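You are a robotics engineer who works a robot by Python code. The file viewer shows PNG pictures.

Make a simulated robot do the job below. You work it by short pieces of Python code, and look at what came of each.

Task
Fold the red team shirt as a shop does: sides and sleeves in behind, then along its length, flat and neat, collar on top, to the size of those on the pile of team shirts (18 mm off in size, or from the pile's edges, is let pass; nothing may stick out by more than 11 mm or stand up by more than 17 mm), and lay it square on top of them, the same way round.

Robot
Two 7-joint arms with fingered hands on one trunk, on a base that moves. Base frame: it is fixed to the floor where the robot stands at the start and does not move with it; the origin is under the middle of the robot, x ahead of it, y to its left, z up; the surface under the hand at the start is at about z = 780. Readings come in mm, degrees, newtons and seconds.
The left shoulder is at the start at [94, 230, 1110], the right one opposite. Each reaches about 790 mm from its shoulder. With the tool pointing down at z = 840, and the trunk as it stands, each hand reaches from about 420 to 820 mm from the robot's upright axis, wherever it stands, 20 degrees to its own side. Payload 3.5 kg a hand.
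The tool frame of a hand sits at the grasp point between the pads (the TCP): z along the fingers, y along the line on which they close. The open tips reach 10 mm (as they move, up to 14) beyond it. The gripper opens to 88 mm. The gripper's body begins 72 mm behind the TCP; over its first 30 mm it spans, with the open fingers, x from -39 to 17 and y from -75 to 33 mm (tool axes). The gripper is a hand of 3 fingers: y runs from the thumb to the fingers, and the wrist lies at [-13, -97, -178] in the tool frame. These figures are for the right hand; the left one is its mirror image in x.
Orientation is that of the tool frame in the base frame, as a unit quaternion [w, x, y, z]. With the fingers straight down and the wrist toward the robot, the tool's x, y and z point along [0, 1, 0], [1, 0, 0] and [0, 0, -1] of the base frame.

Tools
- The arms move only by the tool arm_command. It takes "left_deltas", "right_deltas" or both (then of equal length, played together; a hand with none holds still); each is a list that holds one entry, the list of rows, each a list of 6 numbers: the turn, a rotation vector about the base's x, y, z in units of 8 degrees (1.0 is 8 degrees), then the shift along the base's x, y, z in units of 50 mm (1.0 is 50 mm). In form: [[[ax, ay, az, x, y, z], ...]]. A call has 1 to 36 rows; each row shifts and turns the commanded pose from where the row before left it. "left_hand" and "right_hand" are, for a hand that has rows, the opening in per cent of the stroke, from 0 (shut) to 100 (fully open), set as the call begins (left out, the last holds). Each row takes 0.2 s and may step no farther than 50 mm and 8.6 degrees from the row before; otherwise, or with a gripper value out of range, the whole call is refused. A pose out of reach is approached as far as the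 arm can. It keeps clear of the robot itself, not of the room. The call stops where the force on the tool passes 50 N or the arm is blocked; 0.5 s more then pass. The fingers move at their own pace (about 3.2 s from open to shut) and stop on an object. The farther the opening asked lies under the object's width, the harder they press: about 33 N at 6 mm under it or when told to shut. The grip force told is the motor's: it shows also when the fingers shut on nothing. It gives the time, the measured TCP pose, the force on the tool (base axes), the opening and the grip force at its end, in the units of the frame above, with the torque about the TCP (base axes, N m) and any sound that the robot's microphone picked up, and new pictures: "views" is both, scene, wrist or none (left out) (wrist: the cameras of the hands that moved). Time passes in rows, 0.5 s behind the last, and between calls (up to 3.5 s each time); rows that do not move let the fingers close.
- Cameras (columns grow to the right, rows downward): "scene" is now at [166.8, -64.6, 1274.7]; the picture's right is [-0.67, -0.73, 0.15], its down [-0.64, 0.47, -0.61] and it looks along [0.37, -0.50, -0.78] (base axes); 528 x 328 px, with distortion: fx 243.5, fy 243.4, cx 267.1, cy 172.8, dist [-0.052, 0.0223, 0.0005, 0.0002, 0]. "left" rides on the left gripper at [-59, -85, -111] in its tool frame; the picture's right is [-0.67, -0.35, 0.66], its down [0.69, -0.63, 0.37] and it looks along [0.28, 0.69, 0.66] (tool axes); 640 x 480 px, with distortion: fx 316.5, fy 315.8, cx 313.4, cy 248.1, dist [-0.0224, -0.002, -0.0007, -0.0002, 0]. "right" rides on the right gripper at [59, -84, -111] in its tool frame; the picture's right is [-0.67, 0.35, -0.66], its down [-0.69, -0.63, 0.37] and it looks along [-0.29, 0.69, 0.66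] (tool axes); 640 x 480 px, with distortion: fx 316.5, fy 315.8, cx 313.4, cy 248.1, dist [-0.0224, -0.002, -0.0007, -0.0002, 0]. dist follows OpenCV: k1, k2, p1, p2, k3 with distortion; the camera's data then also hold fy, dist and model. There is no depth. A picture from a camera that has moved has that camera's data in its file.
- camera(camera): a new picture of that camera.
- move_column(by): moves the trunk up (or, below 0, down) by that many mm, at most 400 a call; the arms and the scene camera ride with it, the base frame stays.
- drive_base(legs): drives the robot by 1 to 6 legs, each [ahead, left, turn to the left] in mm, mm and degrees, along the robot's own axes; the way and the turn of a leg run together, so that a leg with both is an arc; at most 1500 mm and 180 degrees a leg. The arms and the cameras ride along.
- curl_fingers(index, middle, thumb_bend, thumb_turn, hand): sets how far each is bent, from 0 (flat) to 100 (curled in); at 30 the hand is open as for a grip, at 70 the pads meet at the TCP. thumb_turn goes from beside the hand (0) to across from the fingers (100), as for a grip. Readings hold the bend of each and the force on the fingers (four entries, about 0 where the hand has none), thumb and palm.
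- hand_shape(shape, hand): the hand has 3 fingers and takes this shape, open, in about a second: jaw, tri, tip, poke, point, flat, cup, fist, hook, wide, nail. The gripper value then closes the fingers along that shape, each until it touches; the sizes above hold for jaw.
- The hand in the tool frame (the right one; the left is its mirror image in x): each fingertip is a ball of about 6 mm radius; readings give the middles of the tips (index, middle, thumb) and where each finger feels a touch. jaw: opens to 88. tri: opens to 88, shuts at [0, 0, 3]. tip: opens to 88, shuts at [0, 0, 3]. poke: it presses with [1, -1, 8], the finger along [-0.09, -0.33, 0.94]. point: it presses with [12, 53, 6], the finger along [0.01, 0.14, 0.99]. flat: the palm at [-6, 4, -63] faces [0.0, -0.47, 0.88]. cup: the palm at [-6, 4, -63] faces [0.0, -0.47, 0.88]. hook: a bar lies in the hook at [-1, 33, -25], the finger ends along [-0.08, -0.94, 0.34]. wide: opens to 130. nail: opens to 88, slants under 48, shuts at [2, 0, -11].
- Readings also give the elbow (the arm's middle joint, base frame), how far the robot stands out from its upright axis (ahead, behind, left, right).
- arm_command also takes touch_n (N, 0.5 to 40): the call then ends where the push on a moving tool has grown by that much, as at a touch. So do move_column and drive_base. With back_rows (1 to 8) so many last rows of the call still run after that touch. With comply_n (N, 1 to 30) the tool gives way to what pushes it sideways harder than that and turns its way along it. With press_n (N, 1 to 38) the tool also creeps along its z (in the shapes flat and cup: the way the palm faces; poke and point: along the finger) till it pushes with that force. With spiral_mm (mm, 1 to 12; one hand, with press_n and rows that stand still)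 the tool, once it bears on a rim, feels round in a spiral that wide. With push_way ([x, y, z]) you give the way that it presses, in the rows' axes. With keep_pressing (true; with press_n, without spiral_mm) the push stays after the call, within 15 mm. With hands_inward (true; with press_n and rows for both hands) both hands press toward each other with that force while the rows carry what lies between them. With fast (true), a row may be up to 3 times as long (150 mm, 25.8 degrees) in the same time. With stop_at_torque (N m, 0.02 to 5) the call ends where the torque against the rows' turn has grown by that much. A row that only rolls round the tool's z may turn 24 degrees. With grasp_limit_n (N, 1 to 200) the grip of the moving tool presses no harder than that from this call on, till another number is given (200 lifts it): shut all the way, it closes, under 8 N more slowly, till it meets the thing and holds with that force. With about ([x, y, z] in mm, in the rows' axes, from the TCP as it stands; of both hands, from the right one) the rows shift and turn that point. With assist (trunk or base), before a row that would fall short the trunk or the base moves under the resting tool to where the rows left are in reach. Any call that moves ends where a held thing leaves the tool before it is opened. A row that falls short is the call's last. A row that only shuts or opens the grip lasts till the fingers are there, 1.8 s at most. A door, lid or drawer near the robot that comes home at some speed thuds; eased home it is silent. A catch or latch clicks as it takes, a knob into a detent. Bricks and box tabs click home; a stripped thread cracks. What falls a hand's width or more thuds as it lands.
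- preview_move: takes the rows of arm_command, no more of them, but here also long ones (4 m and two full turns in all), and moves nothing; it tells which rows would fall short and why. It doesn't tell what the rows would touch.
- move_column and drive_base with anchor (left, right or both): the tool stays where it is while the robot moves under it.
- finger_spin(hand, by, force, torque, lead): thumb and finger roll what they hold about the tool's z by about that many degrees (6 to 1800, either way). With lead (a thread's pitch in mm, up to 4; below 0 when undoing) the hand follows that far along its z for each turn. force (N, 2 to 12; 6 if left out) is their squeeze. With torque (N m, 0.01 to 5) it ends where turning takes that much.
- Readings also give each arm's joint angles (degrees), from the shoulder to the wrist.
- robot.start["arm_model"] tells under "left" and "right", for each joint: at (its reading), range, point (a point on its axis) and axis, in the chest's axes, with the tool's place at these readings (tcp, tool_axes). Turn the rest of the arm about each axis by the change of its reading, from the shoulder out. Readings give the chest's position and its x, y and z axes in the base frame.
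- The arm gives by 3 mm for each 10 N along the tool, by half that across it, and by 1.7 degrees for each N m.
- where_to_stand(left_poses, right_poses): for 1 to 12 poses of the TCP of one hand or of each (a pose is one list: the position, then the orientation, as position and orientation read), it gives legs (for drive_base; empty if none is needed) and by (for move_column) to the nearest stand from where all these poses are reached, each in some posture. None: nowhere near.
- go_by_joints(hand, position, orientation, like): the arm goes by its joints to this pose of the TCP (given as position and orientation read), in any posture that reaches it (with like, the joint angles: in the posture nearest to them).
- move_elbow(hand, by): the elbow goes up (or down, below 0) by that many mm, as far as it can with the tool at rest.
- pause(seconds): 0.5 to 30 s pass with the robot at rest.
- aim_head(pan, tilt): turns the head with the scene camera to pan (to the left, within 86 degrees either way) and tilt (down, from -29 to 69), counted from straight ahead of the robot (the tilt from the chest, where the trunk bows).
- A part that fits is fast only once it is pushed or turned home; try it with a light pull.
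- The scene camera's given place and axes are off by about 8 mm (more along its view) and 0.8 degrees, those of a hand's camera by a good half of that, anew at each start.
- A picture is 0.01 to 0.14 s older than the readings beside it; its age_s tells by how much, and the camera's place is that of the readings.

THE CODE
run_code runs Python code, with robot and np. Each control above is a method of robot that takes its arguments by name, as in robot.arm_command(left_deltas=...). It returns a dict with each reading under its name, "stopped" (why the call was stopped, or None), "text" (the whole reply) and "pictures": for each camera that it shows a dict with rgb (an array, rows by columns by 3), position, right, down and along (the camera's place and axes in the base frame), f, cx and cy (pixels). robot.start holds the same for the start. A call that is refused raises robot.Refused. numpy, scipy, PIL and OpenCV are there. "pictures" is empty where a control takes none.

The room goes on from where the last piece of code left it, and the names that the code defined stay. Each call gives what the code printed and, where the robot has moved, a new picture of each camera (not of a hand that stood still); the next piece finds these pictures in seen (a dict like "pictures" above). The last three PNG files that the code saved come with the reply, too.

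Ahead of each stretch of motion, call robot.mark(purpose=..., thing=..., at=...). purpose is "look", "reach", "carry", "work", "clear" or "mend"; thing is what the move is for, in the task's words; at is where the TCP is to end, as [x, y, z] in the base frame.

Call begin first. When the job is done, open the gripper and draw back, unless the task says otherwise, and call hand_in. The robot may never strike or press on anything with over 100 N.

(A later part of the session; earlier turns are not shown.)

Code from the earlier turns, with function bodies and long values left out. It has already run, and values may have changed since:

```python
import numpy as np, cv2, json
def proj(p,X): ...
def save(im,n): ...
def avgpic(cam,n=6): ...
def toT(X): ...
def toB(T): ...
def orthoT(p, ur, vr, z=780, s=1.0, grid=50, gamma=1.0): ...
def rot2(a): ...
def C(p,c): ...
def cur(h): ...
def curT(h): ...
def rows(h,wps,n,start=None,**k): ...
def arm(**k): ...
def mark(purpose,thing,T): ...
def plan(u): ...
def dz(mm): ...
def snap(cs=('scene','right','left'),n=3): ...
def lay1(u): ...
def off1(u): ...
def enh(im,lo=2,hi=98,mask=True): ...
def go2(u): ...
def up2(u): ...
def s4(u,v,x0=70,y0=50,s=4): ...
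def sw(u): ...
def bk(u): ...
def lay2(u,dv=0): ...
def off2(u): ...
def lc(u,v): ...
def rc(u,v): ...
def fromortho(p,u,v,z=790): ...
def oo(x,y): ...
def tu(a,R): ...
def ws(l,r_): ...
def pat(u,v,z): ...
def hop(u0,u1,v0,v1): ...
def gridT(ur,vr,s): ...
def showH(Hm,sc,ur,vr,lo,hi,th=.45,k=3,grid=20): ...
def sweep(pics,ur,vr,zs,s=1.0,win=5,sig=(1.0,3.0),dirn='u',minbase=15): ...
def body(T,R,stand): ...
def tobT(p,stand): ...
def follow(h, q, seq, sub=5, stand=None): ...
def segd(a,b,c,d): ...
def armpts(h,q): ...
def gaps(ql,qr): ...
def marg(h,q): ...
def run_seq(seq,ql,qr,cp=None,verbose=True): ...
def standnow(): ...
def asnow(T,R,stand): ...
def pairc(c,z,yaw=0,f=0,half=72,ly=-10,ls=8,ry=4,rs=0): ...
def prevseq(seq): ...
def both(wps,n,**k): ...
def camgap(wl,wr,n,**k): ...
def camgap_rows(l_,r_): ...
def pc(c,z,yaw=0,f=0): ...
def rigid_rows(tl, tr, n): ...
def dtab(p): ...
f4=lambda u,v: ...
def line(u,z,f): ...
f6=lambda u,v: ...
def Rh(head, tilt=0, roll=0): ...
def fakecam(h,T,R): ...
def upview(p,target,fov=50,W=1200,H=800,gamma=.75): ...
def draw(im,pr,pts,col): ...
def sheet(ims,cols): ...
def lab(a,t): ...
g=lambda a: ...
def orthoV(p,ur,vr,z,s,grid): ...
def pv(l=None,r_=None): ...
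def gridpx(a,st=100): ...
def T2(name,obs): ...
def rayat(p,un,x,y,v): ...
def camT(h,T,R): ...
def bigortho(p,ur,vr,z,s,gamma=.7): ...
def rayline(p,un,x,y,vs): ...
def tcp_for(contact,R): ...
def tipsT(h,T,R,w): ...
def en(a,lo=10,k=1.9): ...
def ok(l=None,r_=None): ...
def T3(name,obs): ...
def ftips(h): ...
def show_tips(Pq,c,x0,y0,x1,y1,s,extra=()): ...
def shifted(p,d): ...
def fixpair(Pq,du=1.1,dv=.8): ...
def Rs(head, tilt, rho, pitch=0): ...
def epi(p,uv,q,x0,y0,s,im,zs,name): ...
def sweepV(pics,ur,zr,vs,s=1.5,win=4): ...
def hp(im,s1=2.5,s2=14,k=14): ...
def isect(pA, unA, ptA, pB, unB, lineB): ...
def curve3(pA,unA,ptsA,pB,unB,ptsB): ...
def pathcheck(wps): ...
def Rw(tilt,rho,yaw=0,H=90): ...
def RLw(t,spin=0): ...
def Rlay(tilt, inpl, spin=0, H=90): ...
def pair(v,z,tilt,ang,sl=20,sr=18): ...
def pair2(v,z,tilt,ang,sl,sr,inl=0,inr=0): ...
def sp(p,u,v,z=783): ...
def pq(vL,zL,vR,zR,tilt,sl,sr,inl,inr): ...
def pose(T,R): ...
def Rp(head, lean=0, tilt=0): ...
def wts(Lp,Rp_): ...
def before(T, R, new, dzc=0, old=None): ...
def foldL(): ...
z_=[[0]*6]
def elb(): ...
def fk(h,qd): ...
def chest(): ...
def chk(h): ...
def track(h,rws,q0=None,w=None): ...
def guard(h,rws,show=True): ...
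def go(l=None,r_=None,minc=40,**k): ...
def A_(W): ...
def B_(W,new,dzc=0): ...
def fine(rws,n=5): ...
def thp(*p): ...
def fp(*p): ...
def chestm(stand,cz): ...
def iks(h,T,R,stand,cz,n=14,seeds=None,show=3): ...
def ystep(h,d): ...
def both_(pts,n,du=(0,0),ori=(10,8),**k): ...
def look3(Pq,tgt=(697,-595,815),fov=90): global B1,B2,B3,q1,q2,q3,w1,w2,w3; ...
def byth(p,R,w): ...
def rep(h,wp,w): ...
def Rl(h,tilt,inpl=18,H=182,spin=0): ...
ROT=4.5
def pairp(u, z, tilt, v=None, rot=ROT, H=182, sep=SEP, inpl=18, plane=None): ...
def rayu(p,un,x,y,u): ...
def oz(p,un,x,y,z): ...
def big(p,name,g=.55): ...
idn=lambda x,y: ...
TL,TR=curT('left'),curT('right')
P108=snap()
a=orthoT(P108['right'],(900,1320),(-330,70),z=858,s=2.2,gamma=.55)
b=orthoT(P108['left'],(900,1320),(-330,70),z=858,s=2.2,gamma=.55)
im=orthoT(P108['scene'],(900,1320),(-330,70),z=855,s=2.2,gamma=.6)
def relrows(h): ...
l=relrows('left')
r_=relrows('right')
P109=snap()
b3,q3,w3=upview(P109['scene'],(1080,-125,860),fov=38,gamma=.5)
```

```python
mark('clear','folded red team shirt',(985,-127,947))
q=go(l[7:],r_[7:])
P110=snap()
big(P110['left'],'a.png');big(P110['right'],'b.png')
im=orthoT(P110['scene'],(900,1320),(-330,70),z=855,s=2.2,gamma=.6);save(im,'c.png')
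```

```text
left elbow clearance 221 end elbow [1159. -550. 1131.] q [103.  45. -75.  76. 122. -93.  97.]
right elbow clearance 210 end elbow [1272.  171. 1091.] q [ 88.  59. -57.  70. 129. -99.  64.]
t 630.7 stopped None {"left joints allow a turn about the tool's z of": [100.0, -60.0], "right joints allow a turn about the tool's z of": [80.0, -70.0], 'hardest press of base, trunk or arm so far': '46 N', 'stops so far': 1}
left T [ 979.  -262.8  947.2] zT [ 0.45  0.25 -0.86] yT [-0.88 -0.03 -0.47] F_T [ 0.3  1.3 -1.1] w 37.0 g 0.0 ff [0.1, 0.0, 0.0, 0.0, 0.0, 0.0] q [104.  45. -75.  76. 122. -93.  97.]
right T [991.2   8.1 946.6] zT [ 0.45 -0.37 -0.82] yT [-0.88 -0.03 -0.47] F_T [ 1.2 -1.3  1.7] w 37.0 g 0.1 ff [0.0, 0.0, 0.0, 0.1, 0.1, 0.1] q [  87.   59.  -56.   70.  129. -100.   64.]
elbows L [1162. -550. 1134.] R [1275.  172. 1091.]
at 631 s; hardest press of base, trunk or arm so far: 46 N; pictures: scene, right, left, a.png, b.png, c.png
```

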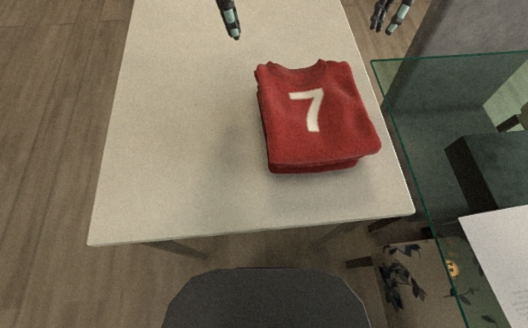

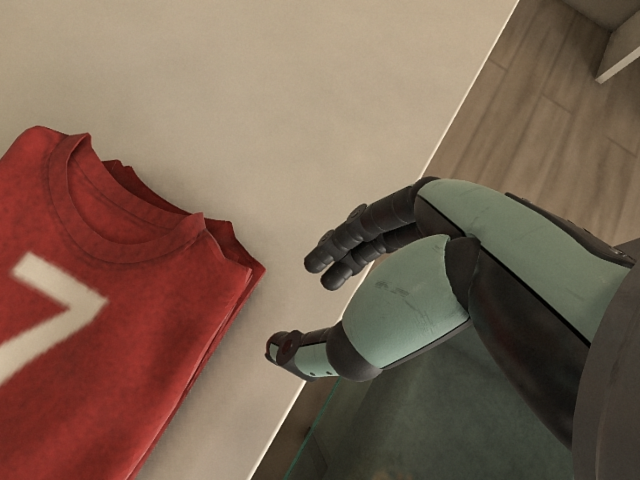

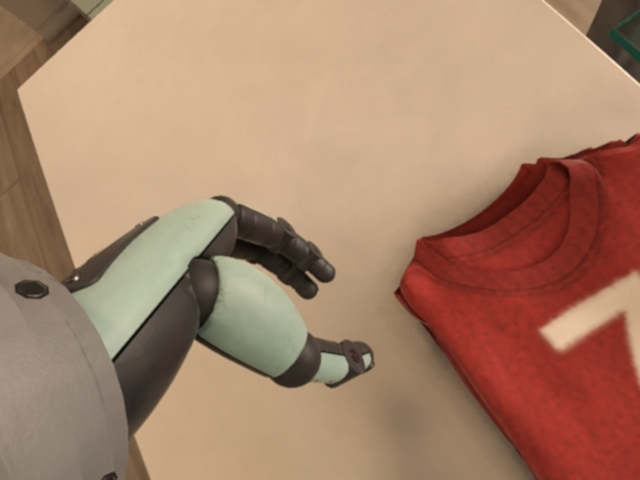

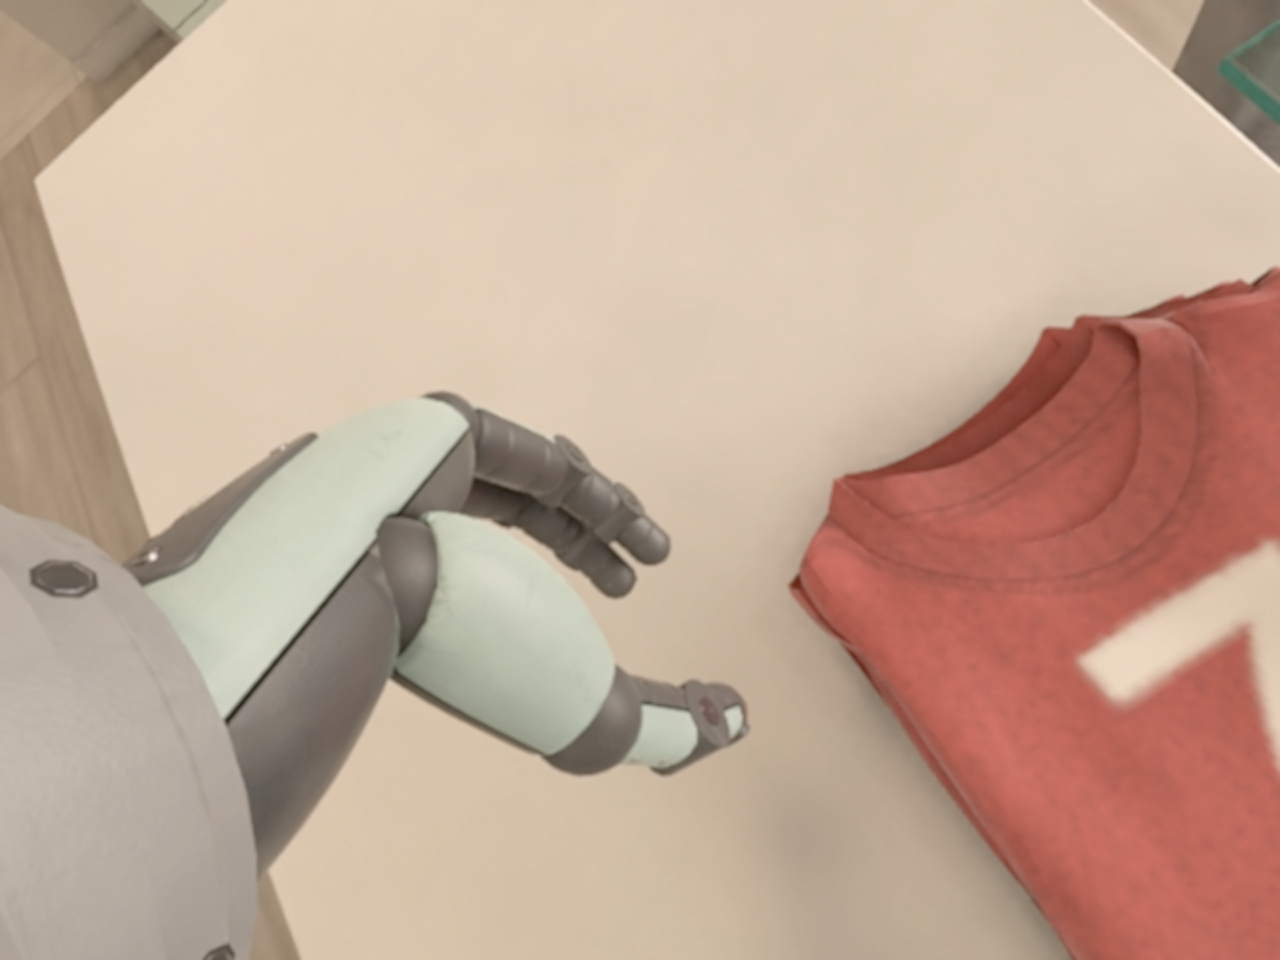

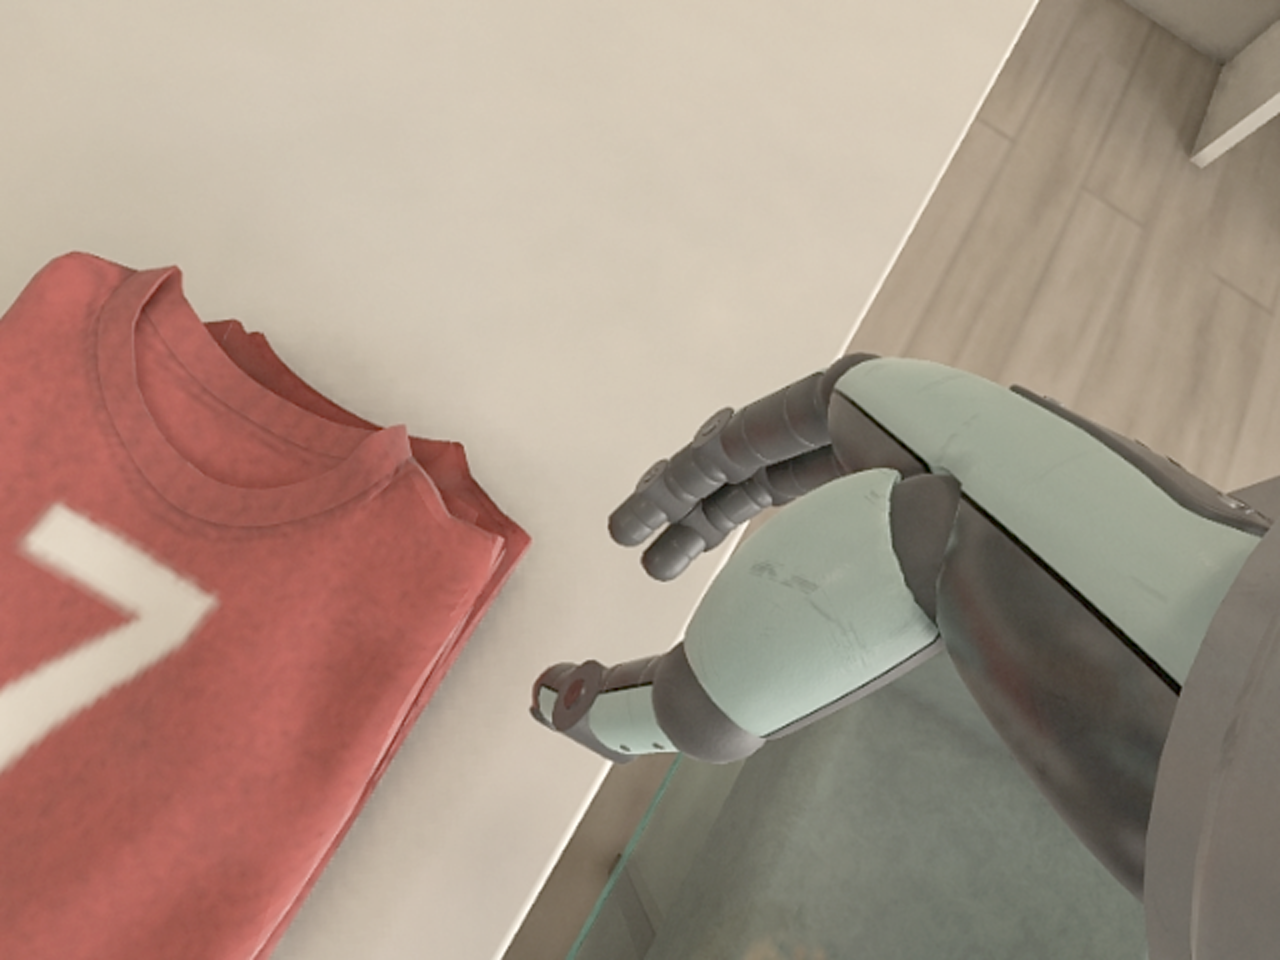

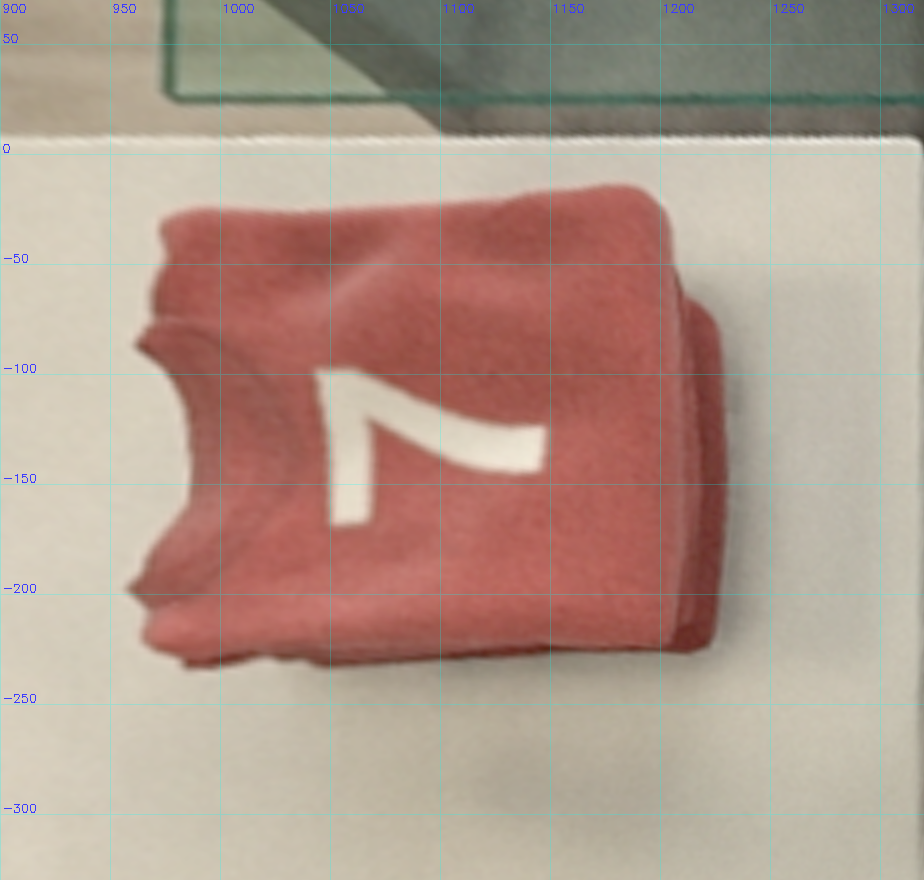

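```python
B1,B2,B3=P110['left'],P110['right'],P110['scene']
print([toT(P110[c]['position']).round() for c in P110])
T2('Ltip',[(B1,idn,838,478),(B2,idn,176,266)])
T2('Rtip',[(B1,idn,1096,325),(B2,idn,404,425)])
T2('7 corner',[(B1,idn,1272,538),(B2,idn,218,602)])
T2('7 topleft',[(B1,idn,1077,661),(B2,idn,56,503)])
T2('7 topleft low',[(B1,idn,1120,706),(B2,idn,20,547)])
T2('Lshoulder',[(B1,idn,803,565),(B2,idn,72,253)])
T2('Rshoulder',[(B1,idn,1275,275),(B2,idn,502,538)])
T2('pile Rtip',[(B1,idn,1079,317),(B2,idn,452,447)])
a=orthoT(B2,(930,1230),(-260,0),z=858,s=3.4,gamma=.55);save(a,'a.png')
b=orthoT(B1,(930,1230),(-260,0),z=858,s=3.4,gamma=.55);save(b,'b.png')
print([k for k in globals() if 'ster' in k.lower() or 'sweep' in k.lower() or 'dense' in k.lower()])
```

```text
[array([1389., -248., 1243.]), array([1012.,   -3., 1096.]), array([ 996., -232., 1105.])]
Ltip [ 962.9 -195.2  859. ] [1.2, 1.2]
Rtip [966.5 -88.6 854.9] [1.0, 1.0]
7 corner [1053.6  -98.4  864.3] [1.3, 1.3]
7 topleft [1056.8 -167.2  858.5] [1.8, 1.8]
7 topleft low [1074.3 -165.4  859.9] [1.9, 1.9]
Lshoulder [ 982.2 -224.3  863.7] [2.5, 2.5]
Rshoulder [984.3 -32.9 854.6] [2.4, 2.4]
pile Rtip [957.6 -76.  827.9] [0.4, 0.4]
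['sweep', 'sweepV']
at 631 s; hardest press of base, trunk or arm so far: 46 N; pictures: a.png, b.png
```

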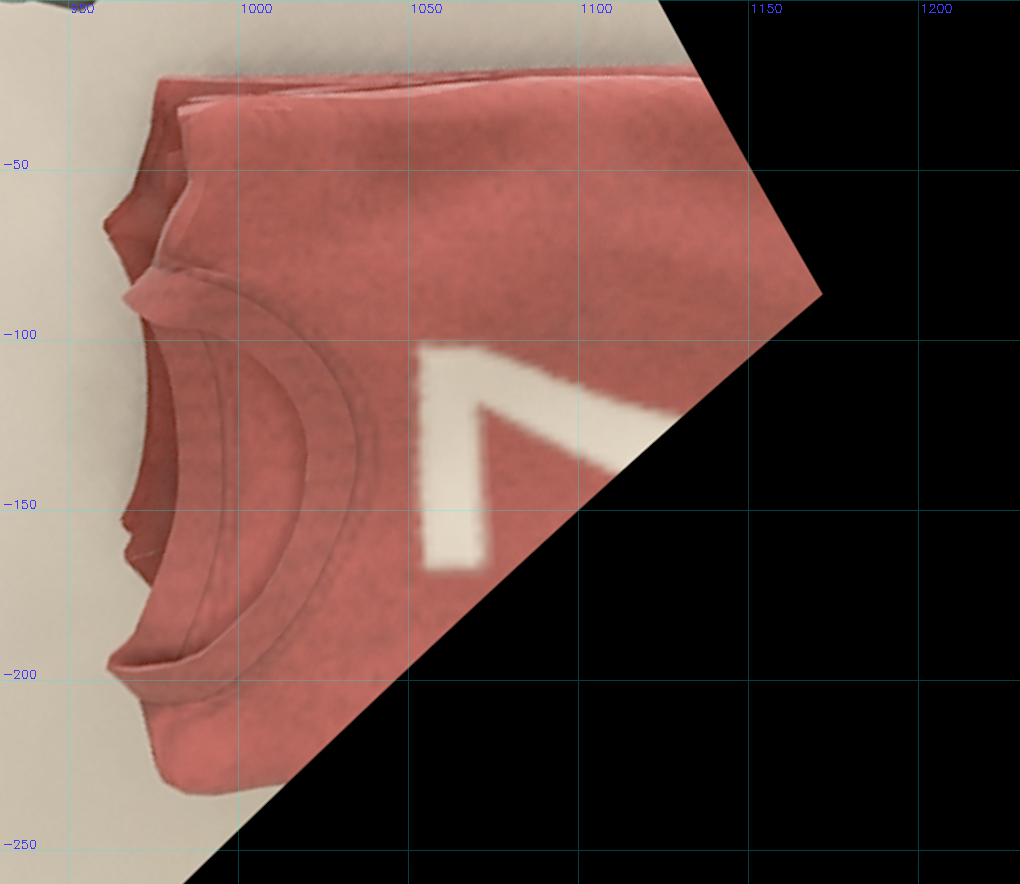

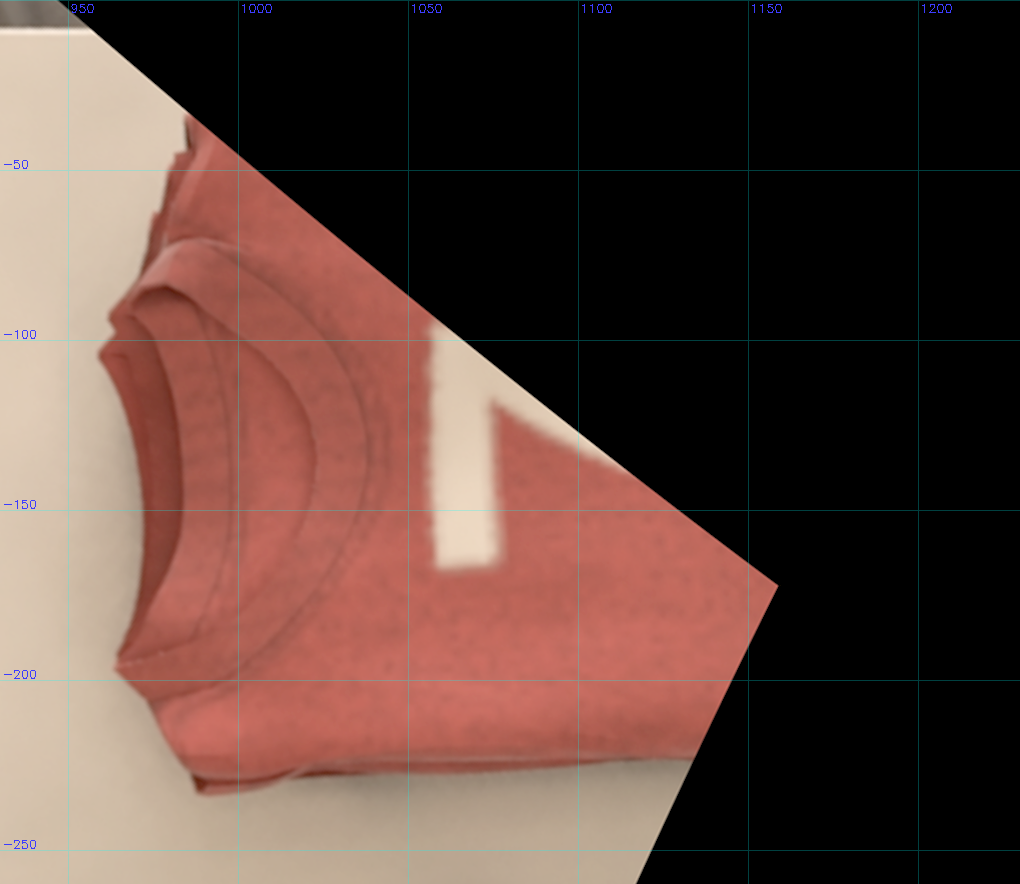

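```python
P110b={c:C(avgpic(c,8),c) for c in('left','right','scene')}
a,qa,wa=upview(P110b['left'],(1010,-222,848),fov=26,gamma=.55);save(a,'a.png')
b,qb,wb=upview(P110b['scene'],(1010,-222,848),fov=14,gamma=.5);save(b,'b.png')
c,qc,wc=upview(P110b['right'],(1020,-40,848),fov=36,gamma=.55);save(c,'c.png')
```

```text
at 631 s; hardest press of base, trunk or arm so far: 46 N; pictures: a.png, b.png, c.png
```

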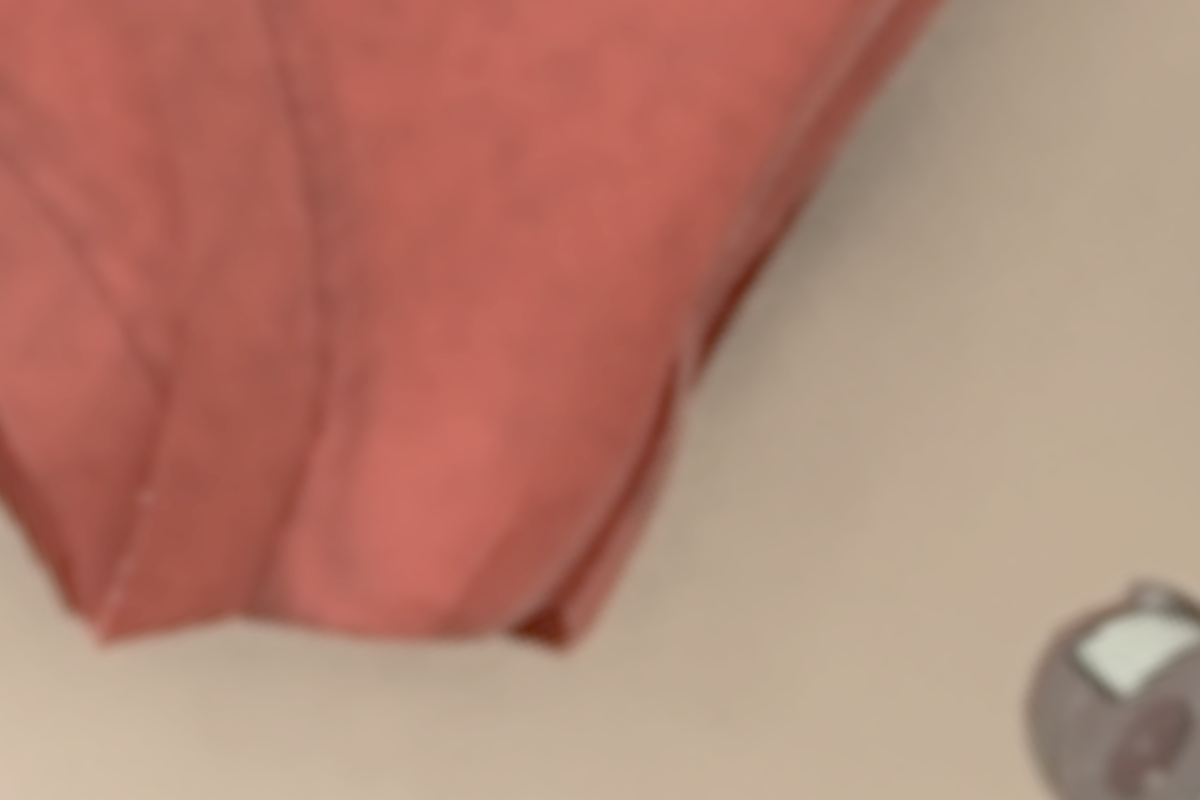

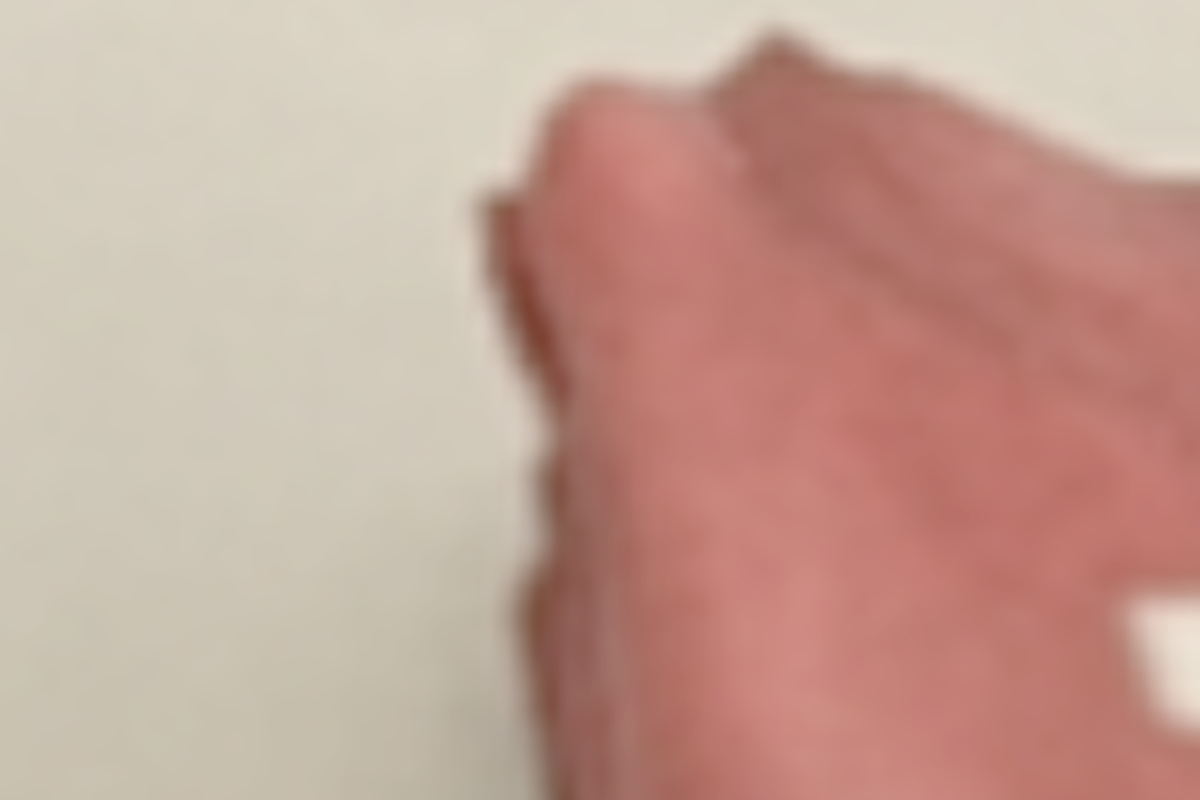

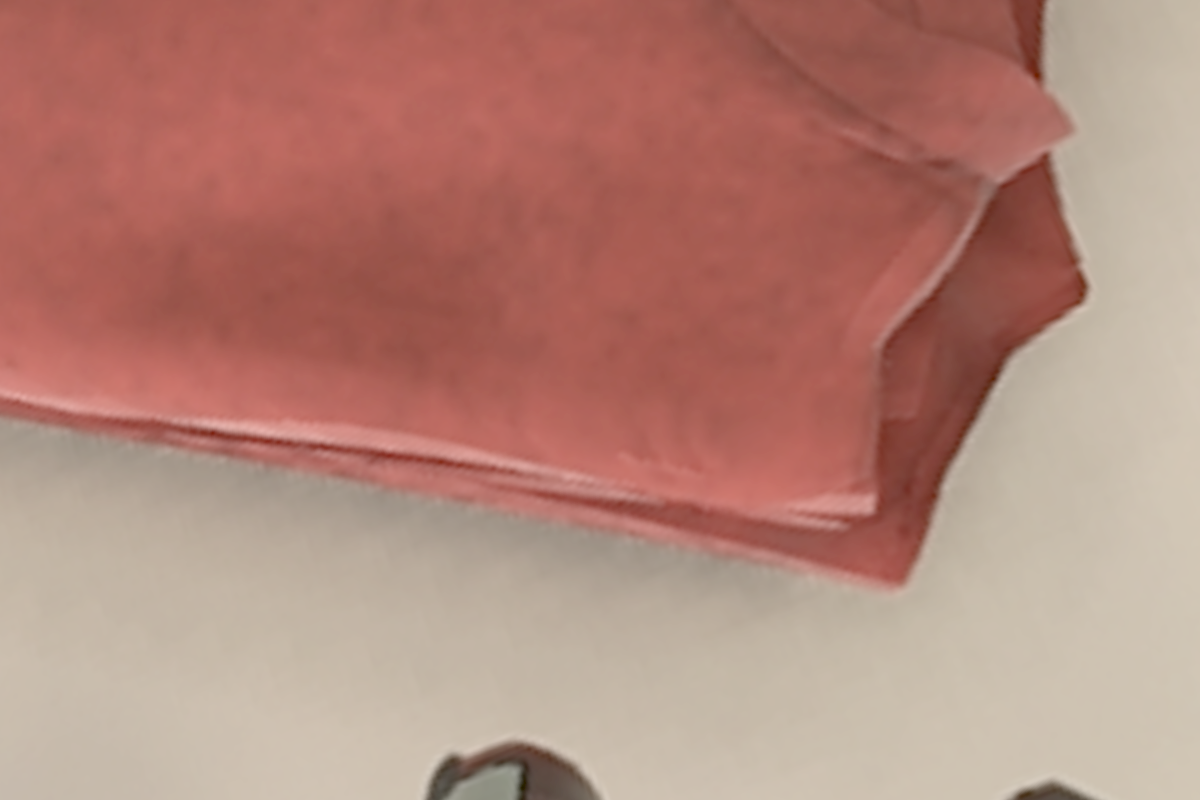

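```python
def hmap(pics,ur=(950,1230),vr=(-245,0),zs=np.arange(835,886,1.),name='a.png',dirn='v',win=5,thr=.35,lo=840,hi=880,sig=(1.0,3.0)):
    Zm,cs,UU,VV=sweep(pics,ur,vr,zs,s=1.0,win=win,dirn=dirn,sig=sig)
    col=cv2.applyColorMap(np.clip((Zm-lo)/(hi-lo)*255,0,255).astype(np.uint8),cv2.COLORMAP_JET)[...,::-1].copy()
    col[cs<thr]=60
    col=cv2.resize(col,None,fx=3.6,fy=3.6,interpolation=cv2.INTER_NEAREST)
    for i in range(8,Zm.shape[0],15):
        for j in range(8,Zm.shape[1],15):
            if cs[i,j]>=thr: cv2.putText(col,str(int(Zm[i,j]-800)),(int(j*3.6)-10,int(i*3.6)+5),0,.5,(0,0,0),1)
    for j in range(0,Zm.shape[1],25): cv2.putText(col,str(int(UU[0,j])),(int(j*3.6),12),0,.45,(255,255,255),1)
    for i in range(20,Zm.shape[0],25): cv2.putText(col,str(int(VV[i,0])),(0,int(i*3.6)),0,.45,(255,255,255),1)
    save(col,name);return Zm,cs,UU,VV
H1=hmap([P110b['left'],P110b['right']],thr=.25)
T2('flap corner',[(P110b['left'],wa,570,648),(P110b['scene'],wb,482,205)])
T2('Ltip',[(P110b['left'],wa,102,642),(P110b['scene'],wb,777,30)])
```

```text
flap corner [ 988.5 -233.7  858.4] [0.3, 0.3]
Ltip [ 964.2 -197.6  861.2] [0.5, 0.5]
at 631 s; hardest press of base, trunk or arm so far: 46 N; pictures: a.png
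```

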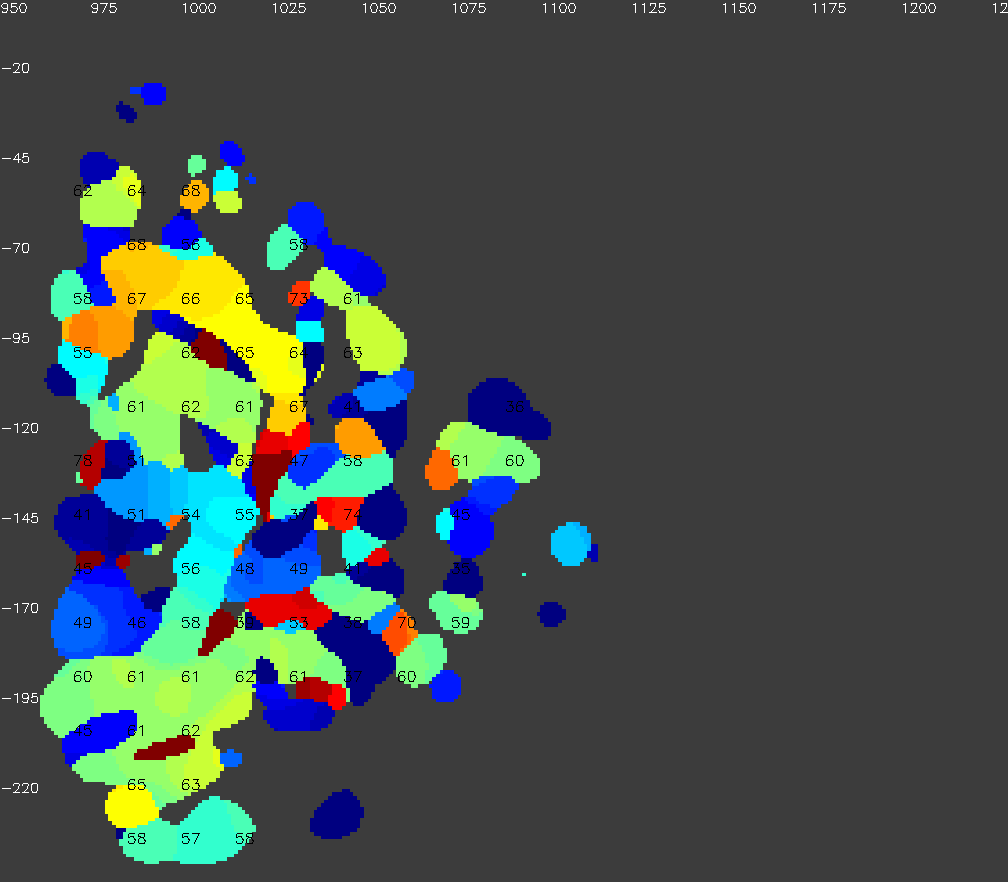

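```python
WL=(np.array([1100,-245,945.]),Rlay(-26,-18+ROT,0,182));WR=(np.array([1105,-5,945.]),Rlay(-26,18+ROT,0,182))
rep('left',WL,88);rep('right',WR,88)
l=rows('left',[WL],8);r_=rows('right',[WR],8)
mark('reach','folded red team shirt',(1102,-125,945))
q=go(l,r_,left_hand=80,right_hand=80)
P111={c:C(avgpic(c,6),c) for c in('left','right','scene')}
a=orthoT(P111['right'],(930,1250),(-260,10),z=858,s=3.3,gamma=.55);save(a,'a.png')
b=orthoT(P111['left'],(930,1250),(-260,10),z=858,s=3.3,gamma=.55);save(b,'b.png')
print([toT(P111[c]['position']).round() for c in P111])
```

```text
left TCP [1100. -245.  945.] tips [[1056.0, -241.0, 921.0], [1058.0, -254.0, 918.0], [1147.0, -243.0, 966.0]] cam [1121. -213. 1091.]
right TCP [1105.   -5.  945.] tips [[1061.0, -13.0, 922.0], [1063.0, 0.0, 917.0], [1152.0, -4.0, 966.0]] cam [1126.  -16. 1094.]
left elbow clearance 285 end elbow [1172. -582. 1158.] q [107.  52. -79. 109. 116. -88. 122.]
right elbow clearance 241 end elbow [1356.  238. 1104.] q [ 78.  79. -53. 107. 127. -88.  76.]
t 633.4 stopped None {"left joints allow a turn about the tool's z of": [130.0, -60.0], "right joints allow a turn about the tool's z of": [80.0, -80.0], 'hardest press of base, trunk or arm so far': '46 N', 'stops so far': 1}
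left T [1099.7 -244.2  945.1] zT [ 0.42  0.24 -0.87] yT [-0.9  -0.03 -0.44] F_T [-0.1  1.1 -0.2] w 72.0 g 0.1 ff [0.0, 0.1, 0.1, 0.1, 0.1, 0.0] q [107.  52. -79. 108. 116. -88. 121.]
right T [1105.6   -4.8  945.2] zT [ 0.42 -0.37 -0.83] yT [-0.9  -0.03 -0.44] F_T [ 0.8 -1.4  2.9] w 70.3 g 0.0 ff [0.0, 0.0, 0.0, 0.1, 0.0, 0.1] q [ 78.  78. -53. 107. 127. -89.  76.]
elbows L [1174. -579. 1160.] R [1358.  238. 1104.]
[array([1123., -212., 1102.]), array([1131.,  -15., 1093.]), array([1390., -248., 1243.])]
at 633 s; hardest press of base, trunk or arm so far: 46 N; pictures: scene, right, left, a.png, b.png
```

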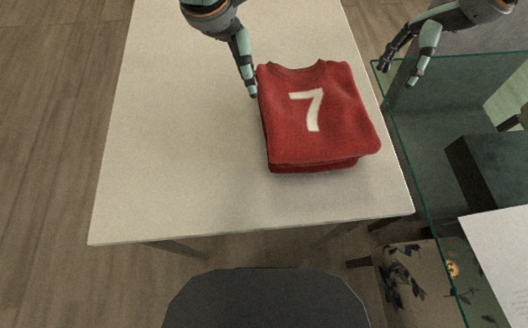

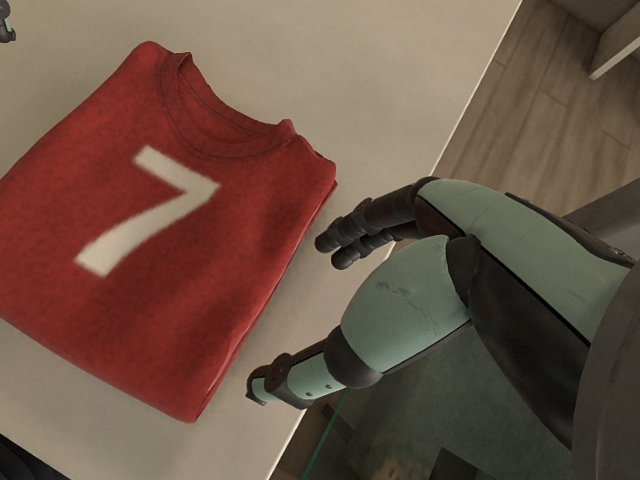

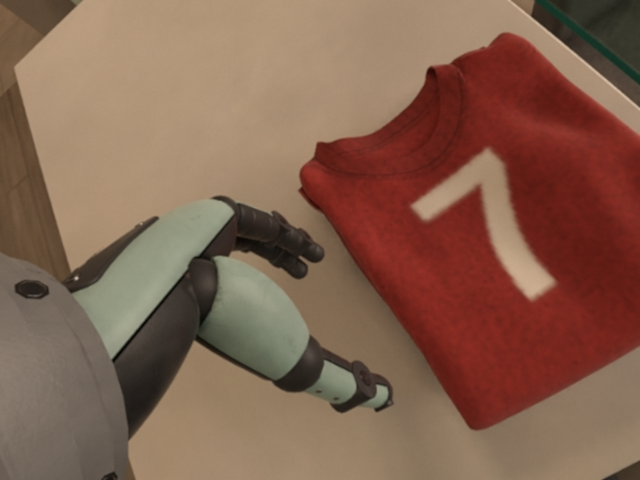

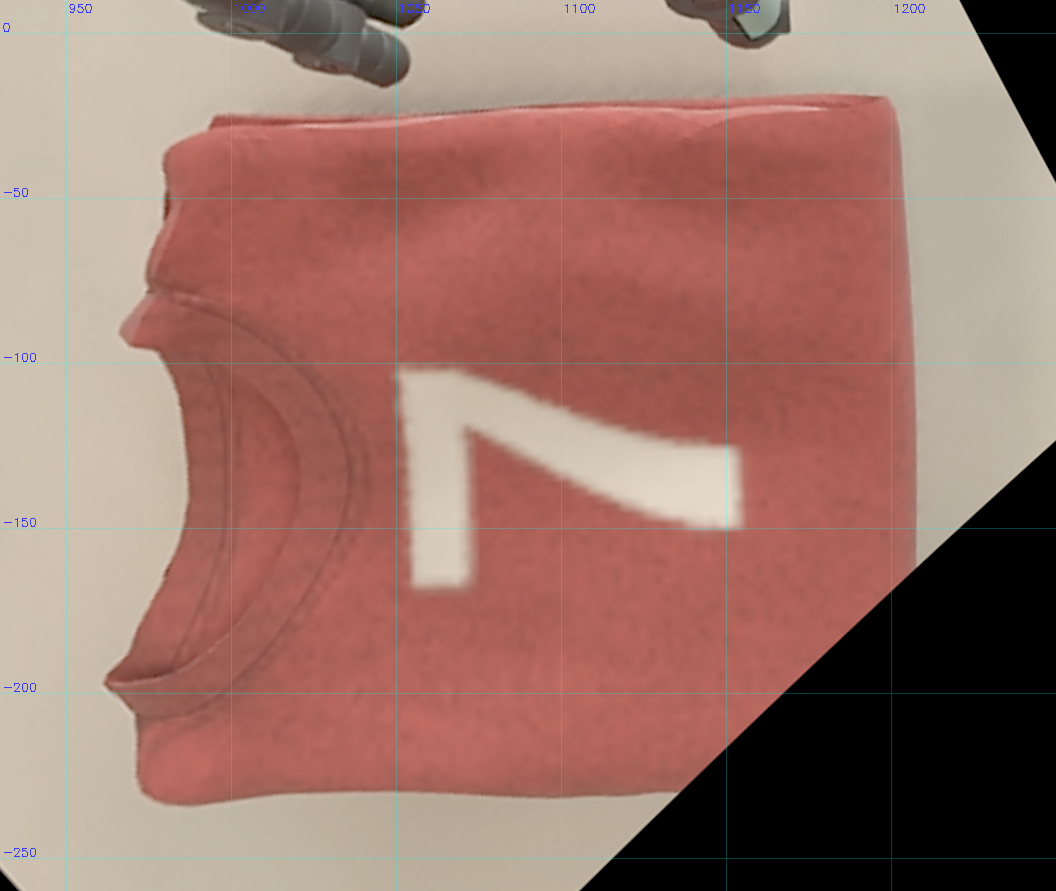

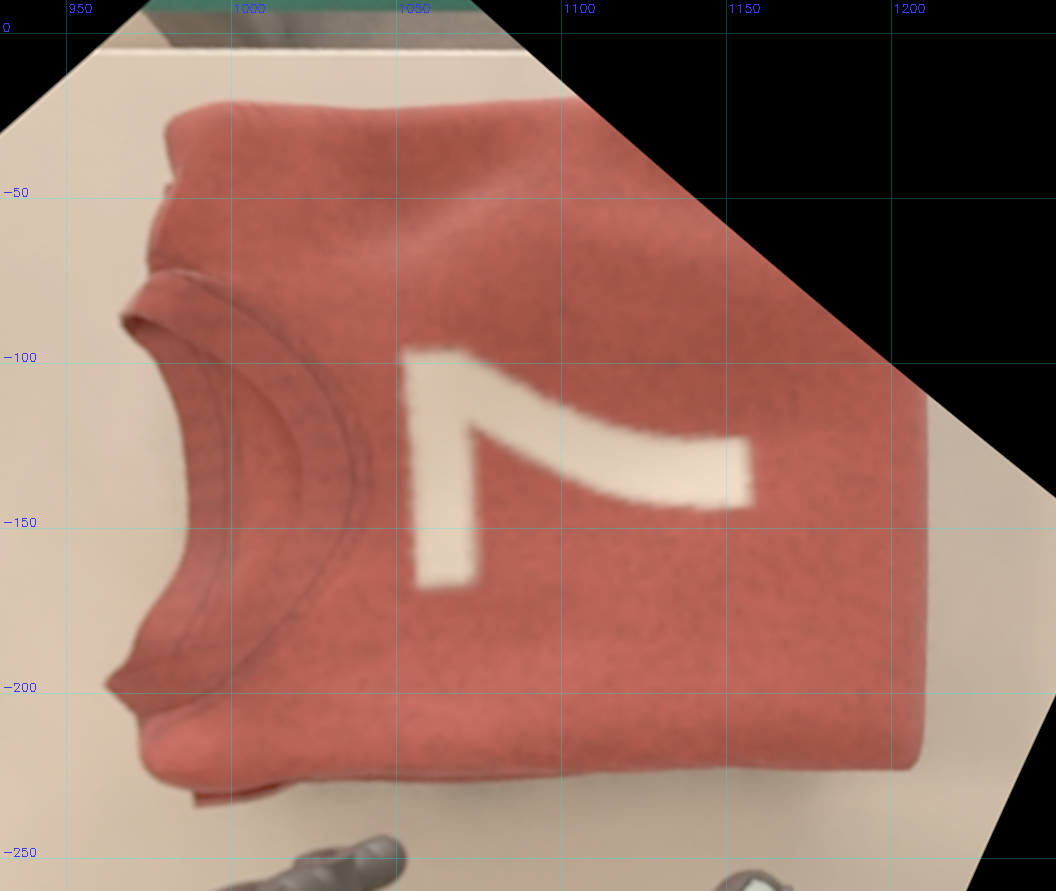

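```python
H2=hmap([P111['left'],P111['right'],P110b['left'],P110b['right']],thr=.2,dirn='uv',win=6,name='a.png',sig=(1.2,4.0))
H3=hmap([P111['left'],P111['right']],thr=.25,dirn='v',win=7,name='b.png',sig=(1.3,4.0))
B1,B2,B3=P111['left'],P111['right'],P111['scene']
def oun(p,ur,vr,z,s): return lambda x,y: proj(p,(toB(np.array([ur[0]+x/s,vr[1]-y/s,z])))[None])[0]
uL=oun(B1,(930,1250),(-260,10),858,3.3);uR=oun(B2,(930,1250),(-260,10),858,3.3)
for nm,a_,b_ in [('Ltip',(104,685),(104,683)),('Rtip',(121,319),(119,332)),('7c',(401,348),(396,368)),('7tl',(416,590),(413,588)),('7foot r',(749,437),(739,446)),('7foot l',(753,507),(742,528)),('7 in',(471,424),(466,426)),('Rcollar seam',(150,279),(148,291))]:
    T2(nm,[(B1,uL,*a_),(B2,uR,*b_)])
```

```text
Ltip [ 961.  -197.6  857.2] [0.0, 0.0]
Rtip [969.5 -89.1 862.7] [0.1, 0.1]
7c [1053.1  -98.8  865.2] [0.5, 0.5]
7tl [1055.4 -168.6  857.2] [0.4, 0.4]
7foot r [1155.  -123.7  861.4] [1.4, 1.4]
7foot l [1155.6 -145.8  865.7] [1.5, 1.5]
7 in [1072.1 -118.7  858.8] [0.7, 0.7]
Rcollar seam [977.9 -77.  862.4] [0.1, 0.1]
at 633 s; hardest press of base, trunk or arm so far: 46 N; pictures: a.png, b.png
```

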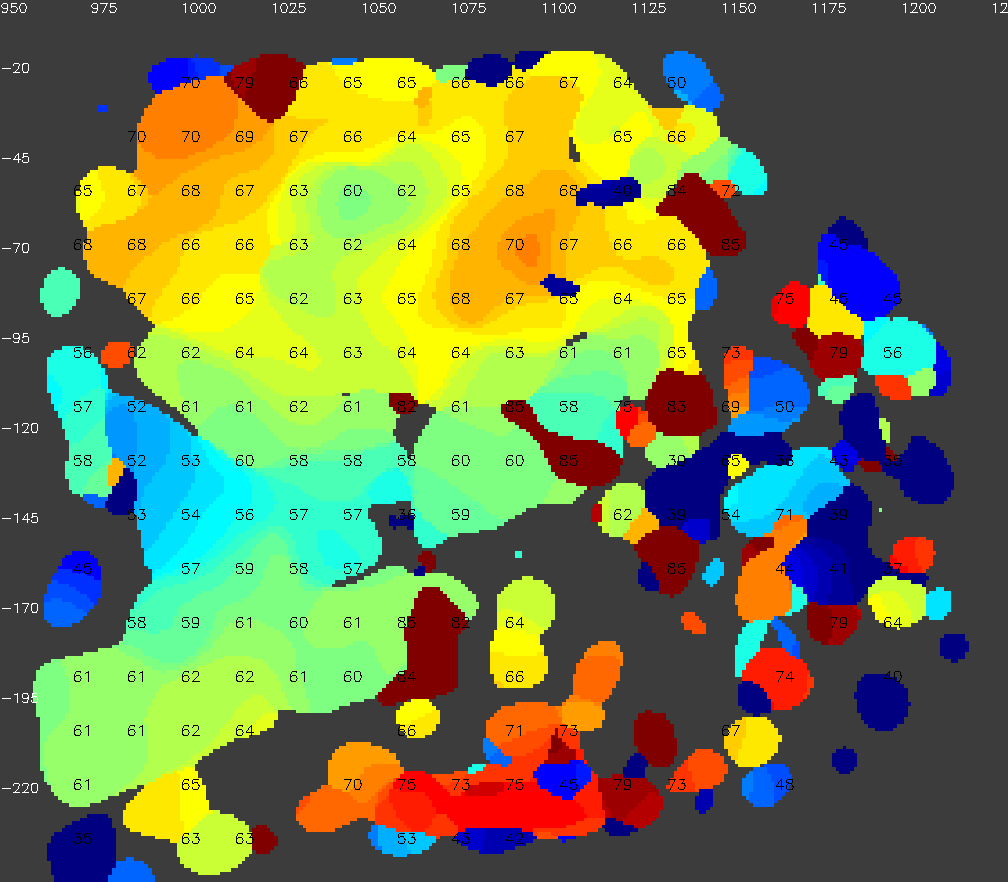

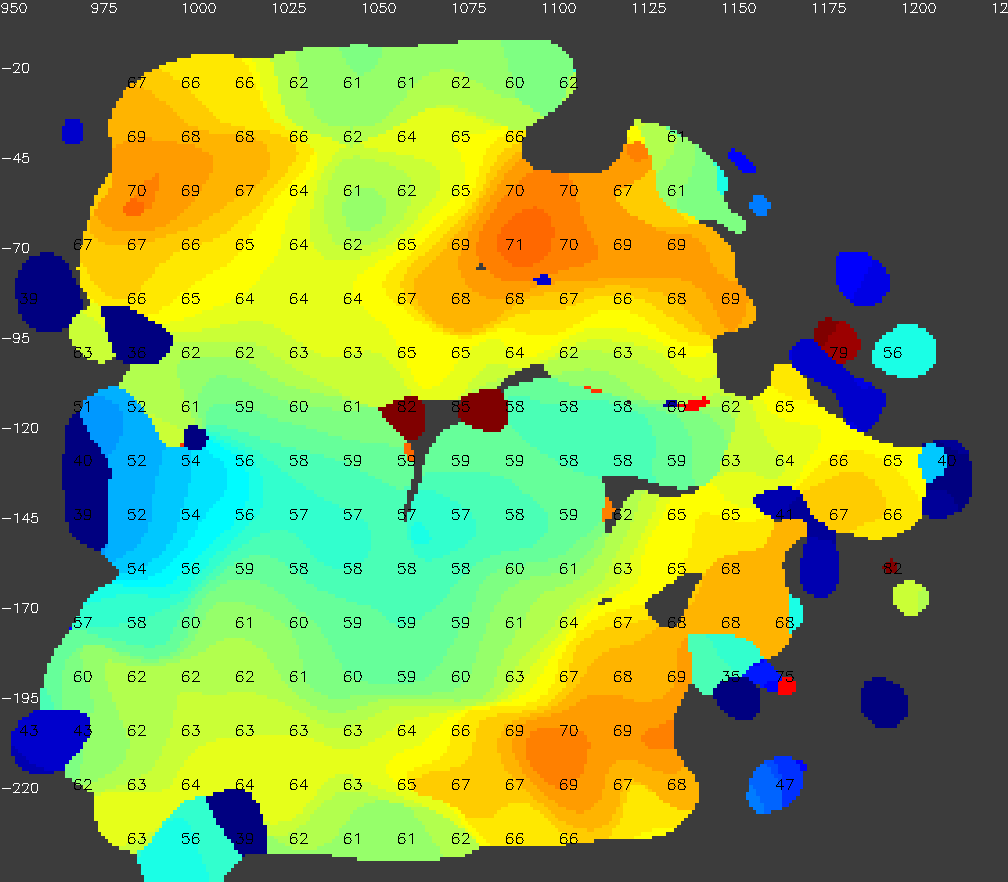

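```python
RL=Rlay(0,-10,0,184);RR=Rlay(0,10,0,190)
PL=(np.array([1134,-203,879.]),RL);PR=(np.array([1134,-56,879.]),RR)
rep('left',PL,88);rep('right',PR,88)
ML=(np.array([1130,-208,910.]),Rlay(-4,-10,0,184));MR=(np.array([1131,-49,910.]),Rlay(-4,12,0,189))
l=rows('left',[ML,PL],10);r_=rows('right',[MR,PR],10)
print(ok(l,r_),guard('left',l),guard('right',r_),camgap_rows(l,r_).round())
print(z_,dz(-3))
```

```text
left TCP [1134. -203.  879.] tips [[1084.0, -201.0, 876.0], [1085.0, -215.0, 874.0], [1185.0, -199.0, 877.0]] cam [1215. -158.  999.]
right TCP [1134.  -56.  879.] tips [[1086.0, -70.0, 876.0], [1083.0, -57.0, 874.0], [1184.0, -48.0, 877.0]] cam [1223.  -80.  999.]
left elbow clearance 255 end elbow [1158. -499. 1154.] q [112.  37. -93. 122.  85. -98. 160.]
right elbow clearance 209 end elbow [1374.  247. 1062.] q [ 64.  77. -52. 134.  77. -73.  85.]
True 254.99707983334974 209.10987557899784 [189. 175. 154. 133. 116. 101.  90.  83.  80.  79.]
[[0, 0, 0, 0, 0, 0]] [0, 0, 0, 0, 0, -0.06]
at 633 s; hardest press of base, trunk or arm so far: 46 N; pictures: scene
```

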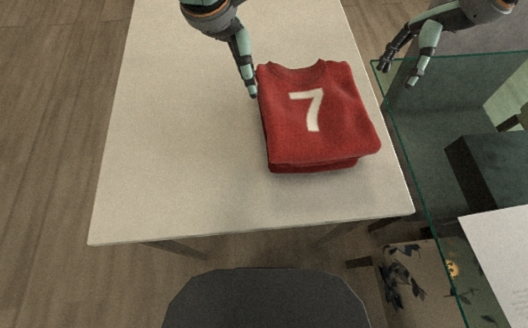

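```python
mark('work','folded red team shirt',(1134,-130,860))
q=go(l,r_,left_hand=100,right_hand=100)
pr=[dz(-4),dz(-4),dz(-3)]+z_*4
q=arm(left_deltas=pr,right_deltas=pr,press_n=5,push_way=[0,0,-1])
P112=snap()
b3,q3,w3=upview(P112['scene'],(1100,-125,860),fov=40,gamma=.5);save(b3,'c.png')
```

```text
left elbow clearance 255 end elbow [1158. -499. 1154.] q [112.  37. -93. 122.  85. -98. 160.]
right elbow clearance 209 end elbow [1374.  247. 1062.] q [ 64.  77. -52. 134.  77. -73.  85.]
t 635.9 stopped None {"left joints allow a turn about the tool's z of": [80.0, -10.0], "right joints allow a turn about the tool's z of": [60.0, -130.0], 'hardest press of base, trunk or arm so far': '46 N', 'stops so far': 1}
left T [1134.8 -203.5  878.9] zT [-0.01  0.18 -0.98] yT [-1.   -0.06  0.  ] F_T [ 0.6 -0.2  2.2] w 81.5 g 0.0 ff [0.1, 0.0, 0.0, 0.0, 0.0, 0.0] q [112.  37. -93. 123.  85. -98. 160.]
right T [1133.8  -56.   879.2] zT [ 0.03 -0.17 -0.98] yT [-0.98 -0.17  0.  ] F_T [0.9 0.1 2.9] w 82.6 g 0.0 ff [0.1, 0.1, 0.1, 0.1, 0.0, 0.0] q [ 63.  77. -52. 134.  77. -72.  85.]
elbows L [1160. -499. 1155.] R [1376.  248. 1061.]
t 637.7 stopped None {'left_mean force': [0.42, -0.5, 2.07], 'right_mean force': [0.45, 0.41, 2.08], "left joints allow a turn about the tool's z of": [80.0, -10.0], "right joints allow a turn about the tool's z of": [60.0, -130.0], 'hardest press of base, trunk or arm so far': '46 N', 'stops so far': 1}
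left T [1134.1 -203.1  869.1] zT [-0.01  0.18 -0.98] yT [-1.   -0.06  0.  ] F_T [ 0.1 -0.3  2. ] w 81.5 g 0.1 ff [0.0, 0.0, 0.1, 0.0, 0.0, 0.1] q [110.  36. -94. 122.  83. -98. 160.]
right T [1133.6  -56.7  869.4] zT [ 0.03 -0.18 -0.98] yT [-0.98 -0.17  0.  ] F_T [0.4 0.5 1.8] w 82.6 g 0.0 ff [0.0, 0.1, 0.0, 0.1, 0.1, 0.0] q [ 62.  77. -52. 133.  75. -72.  85.]
at 639 s; hardest press of base, trunk or arm so far: 46 N; pictures: scene, right, left, c.png
```

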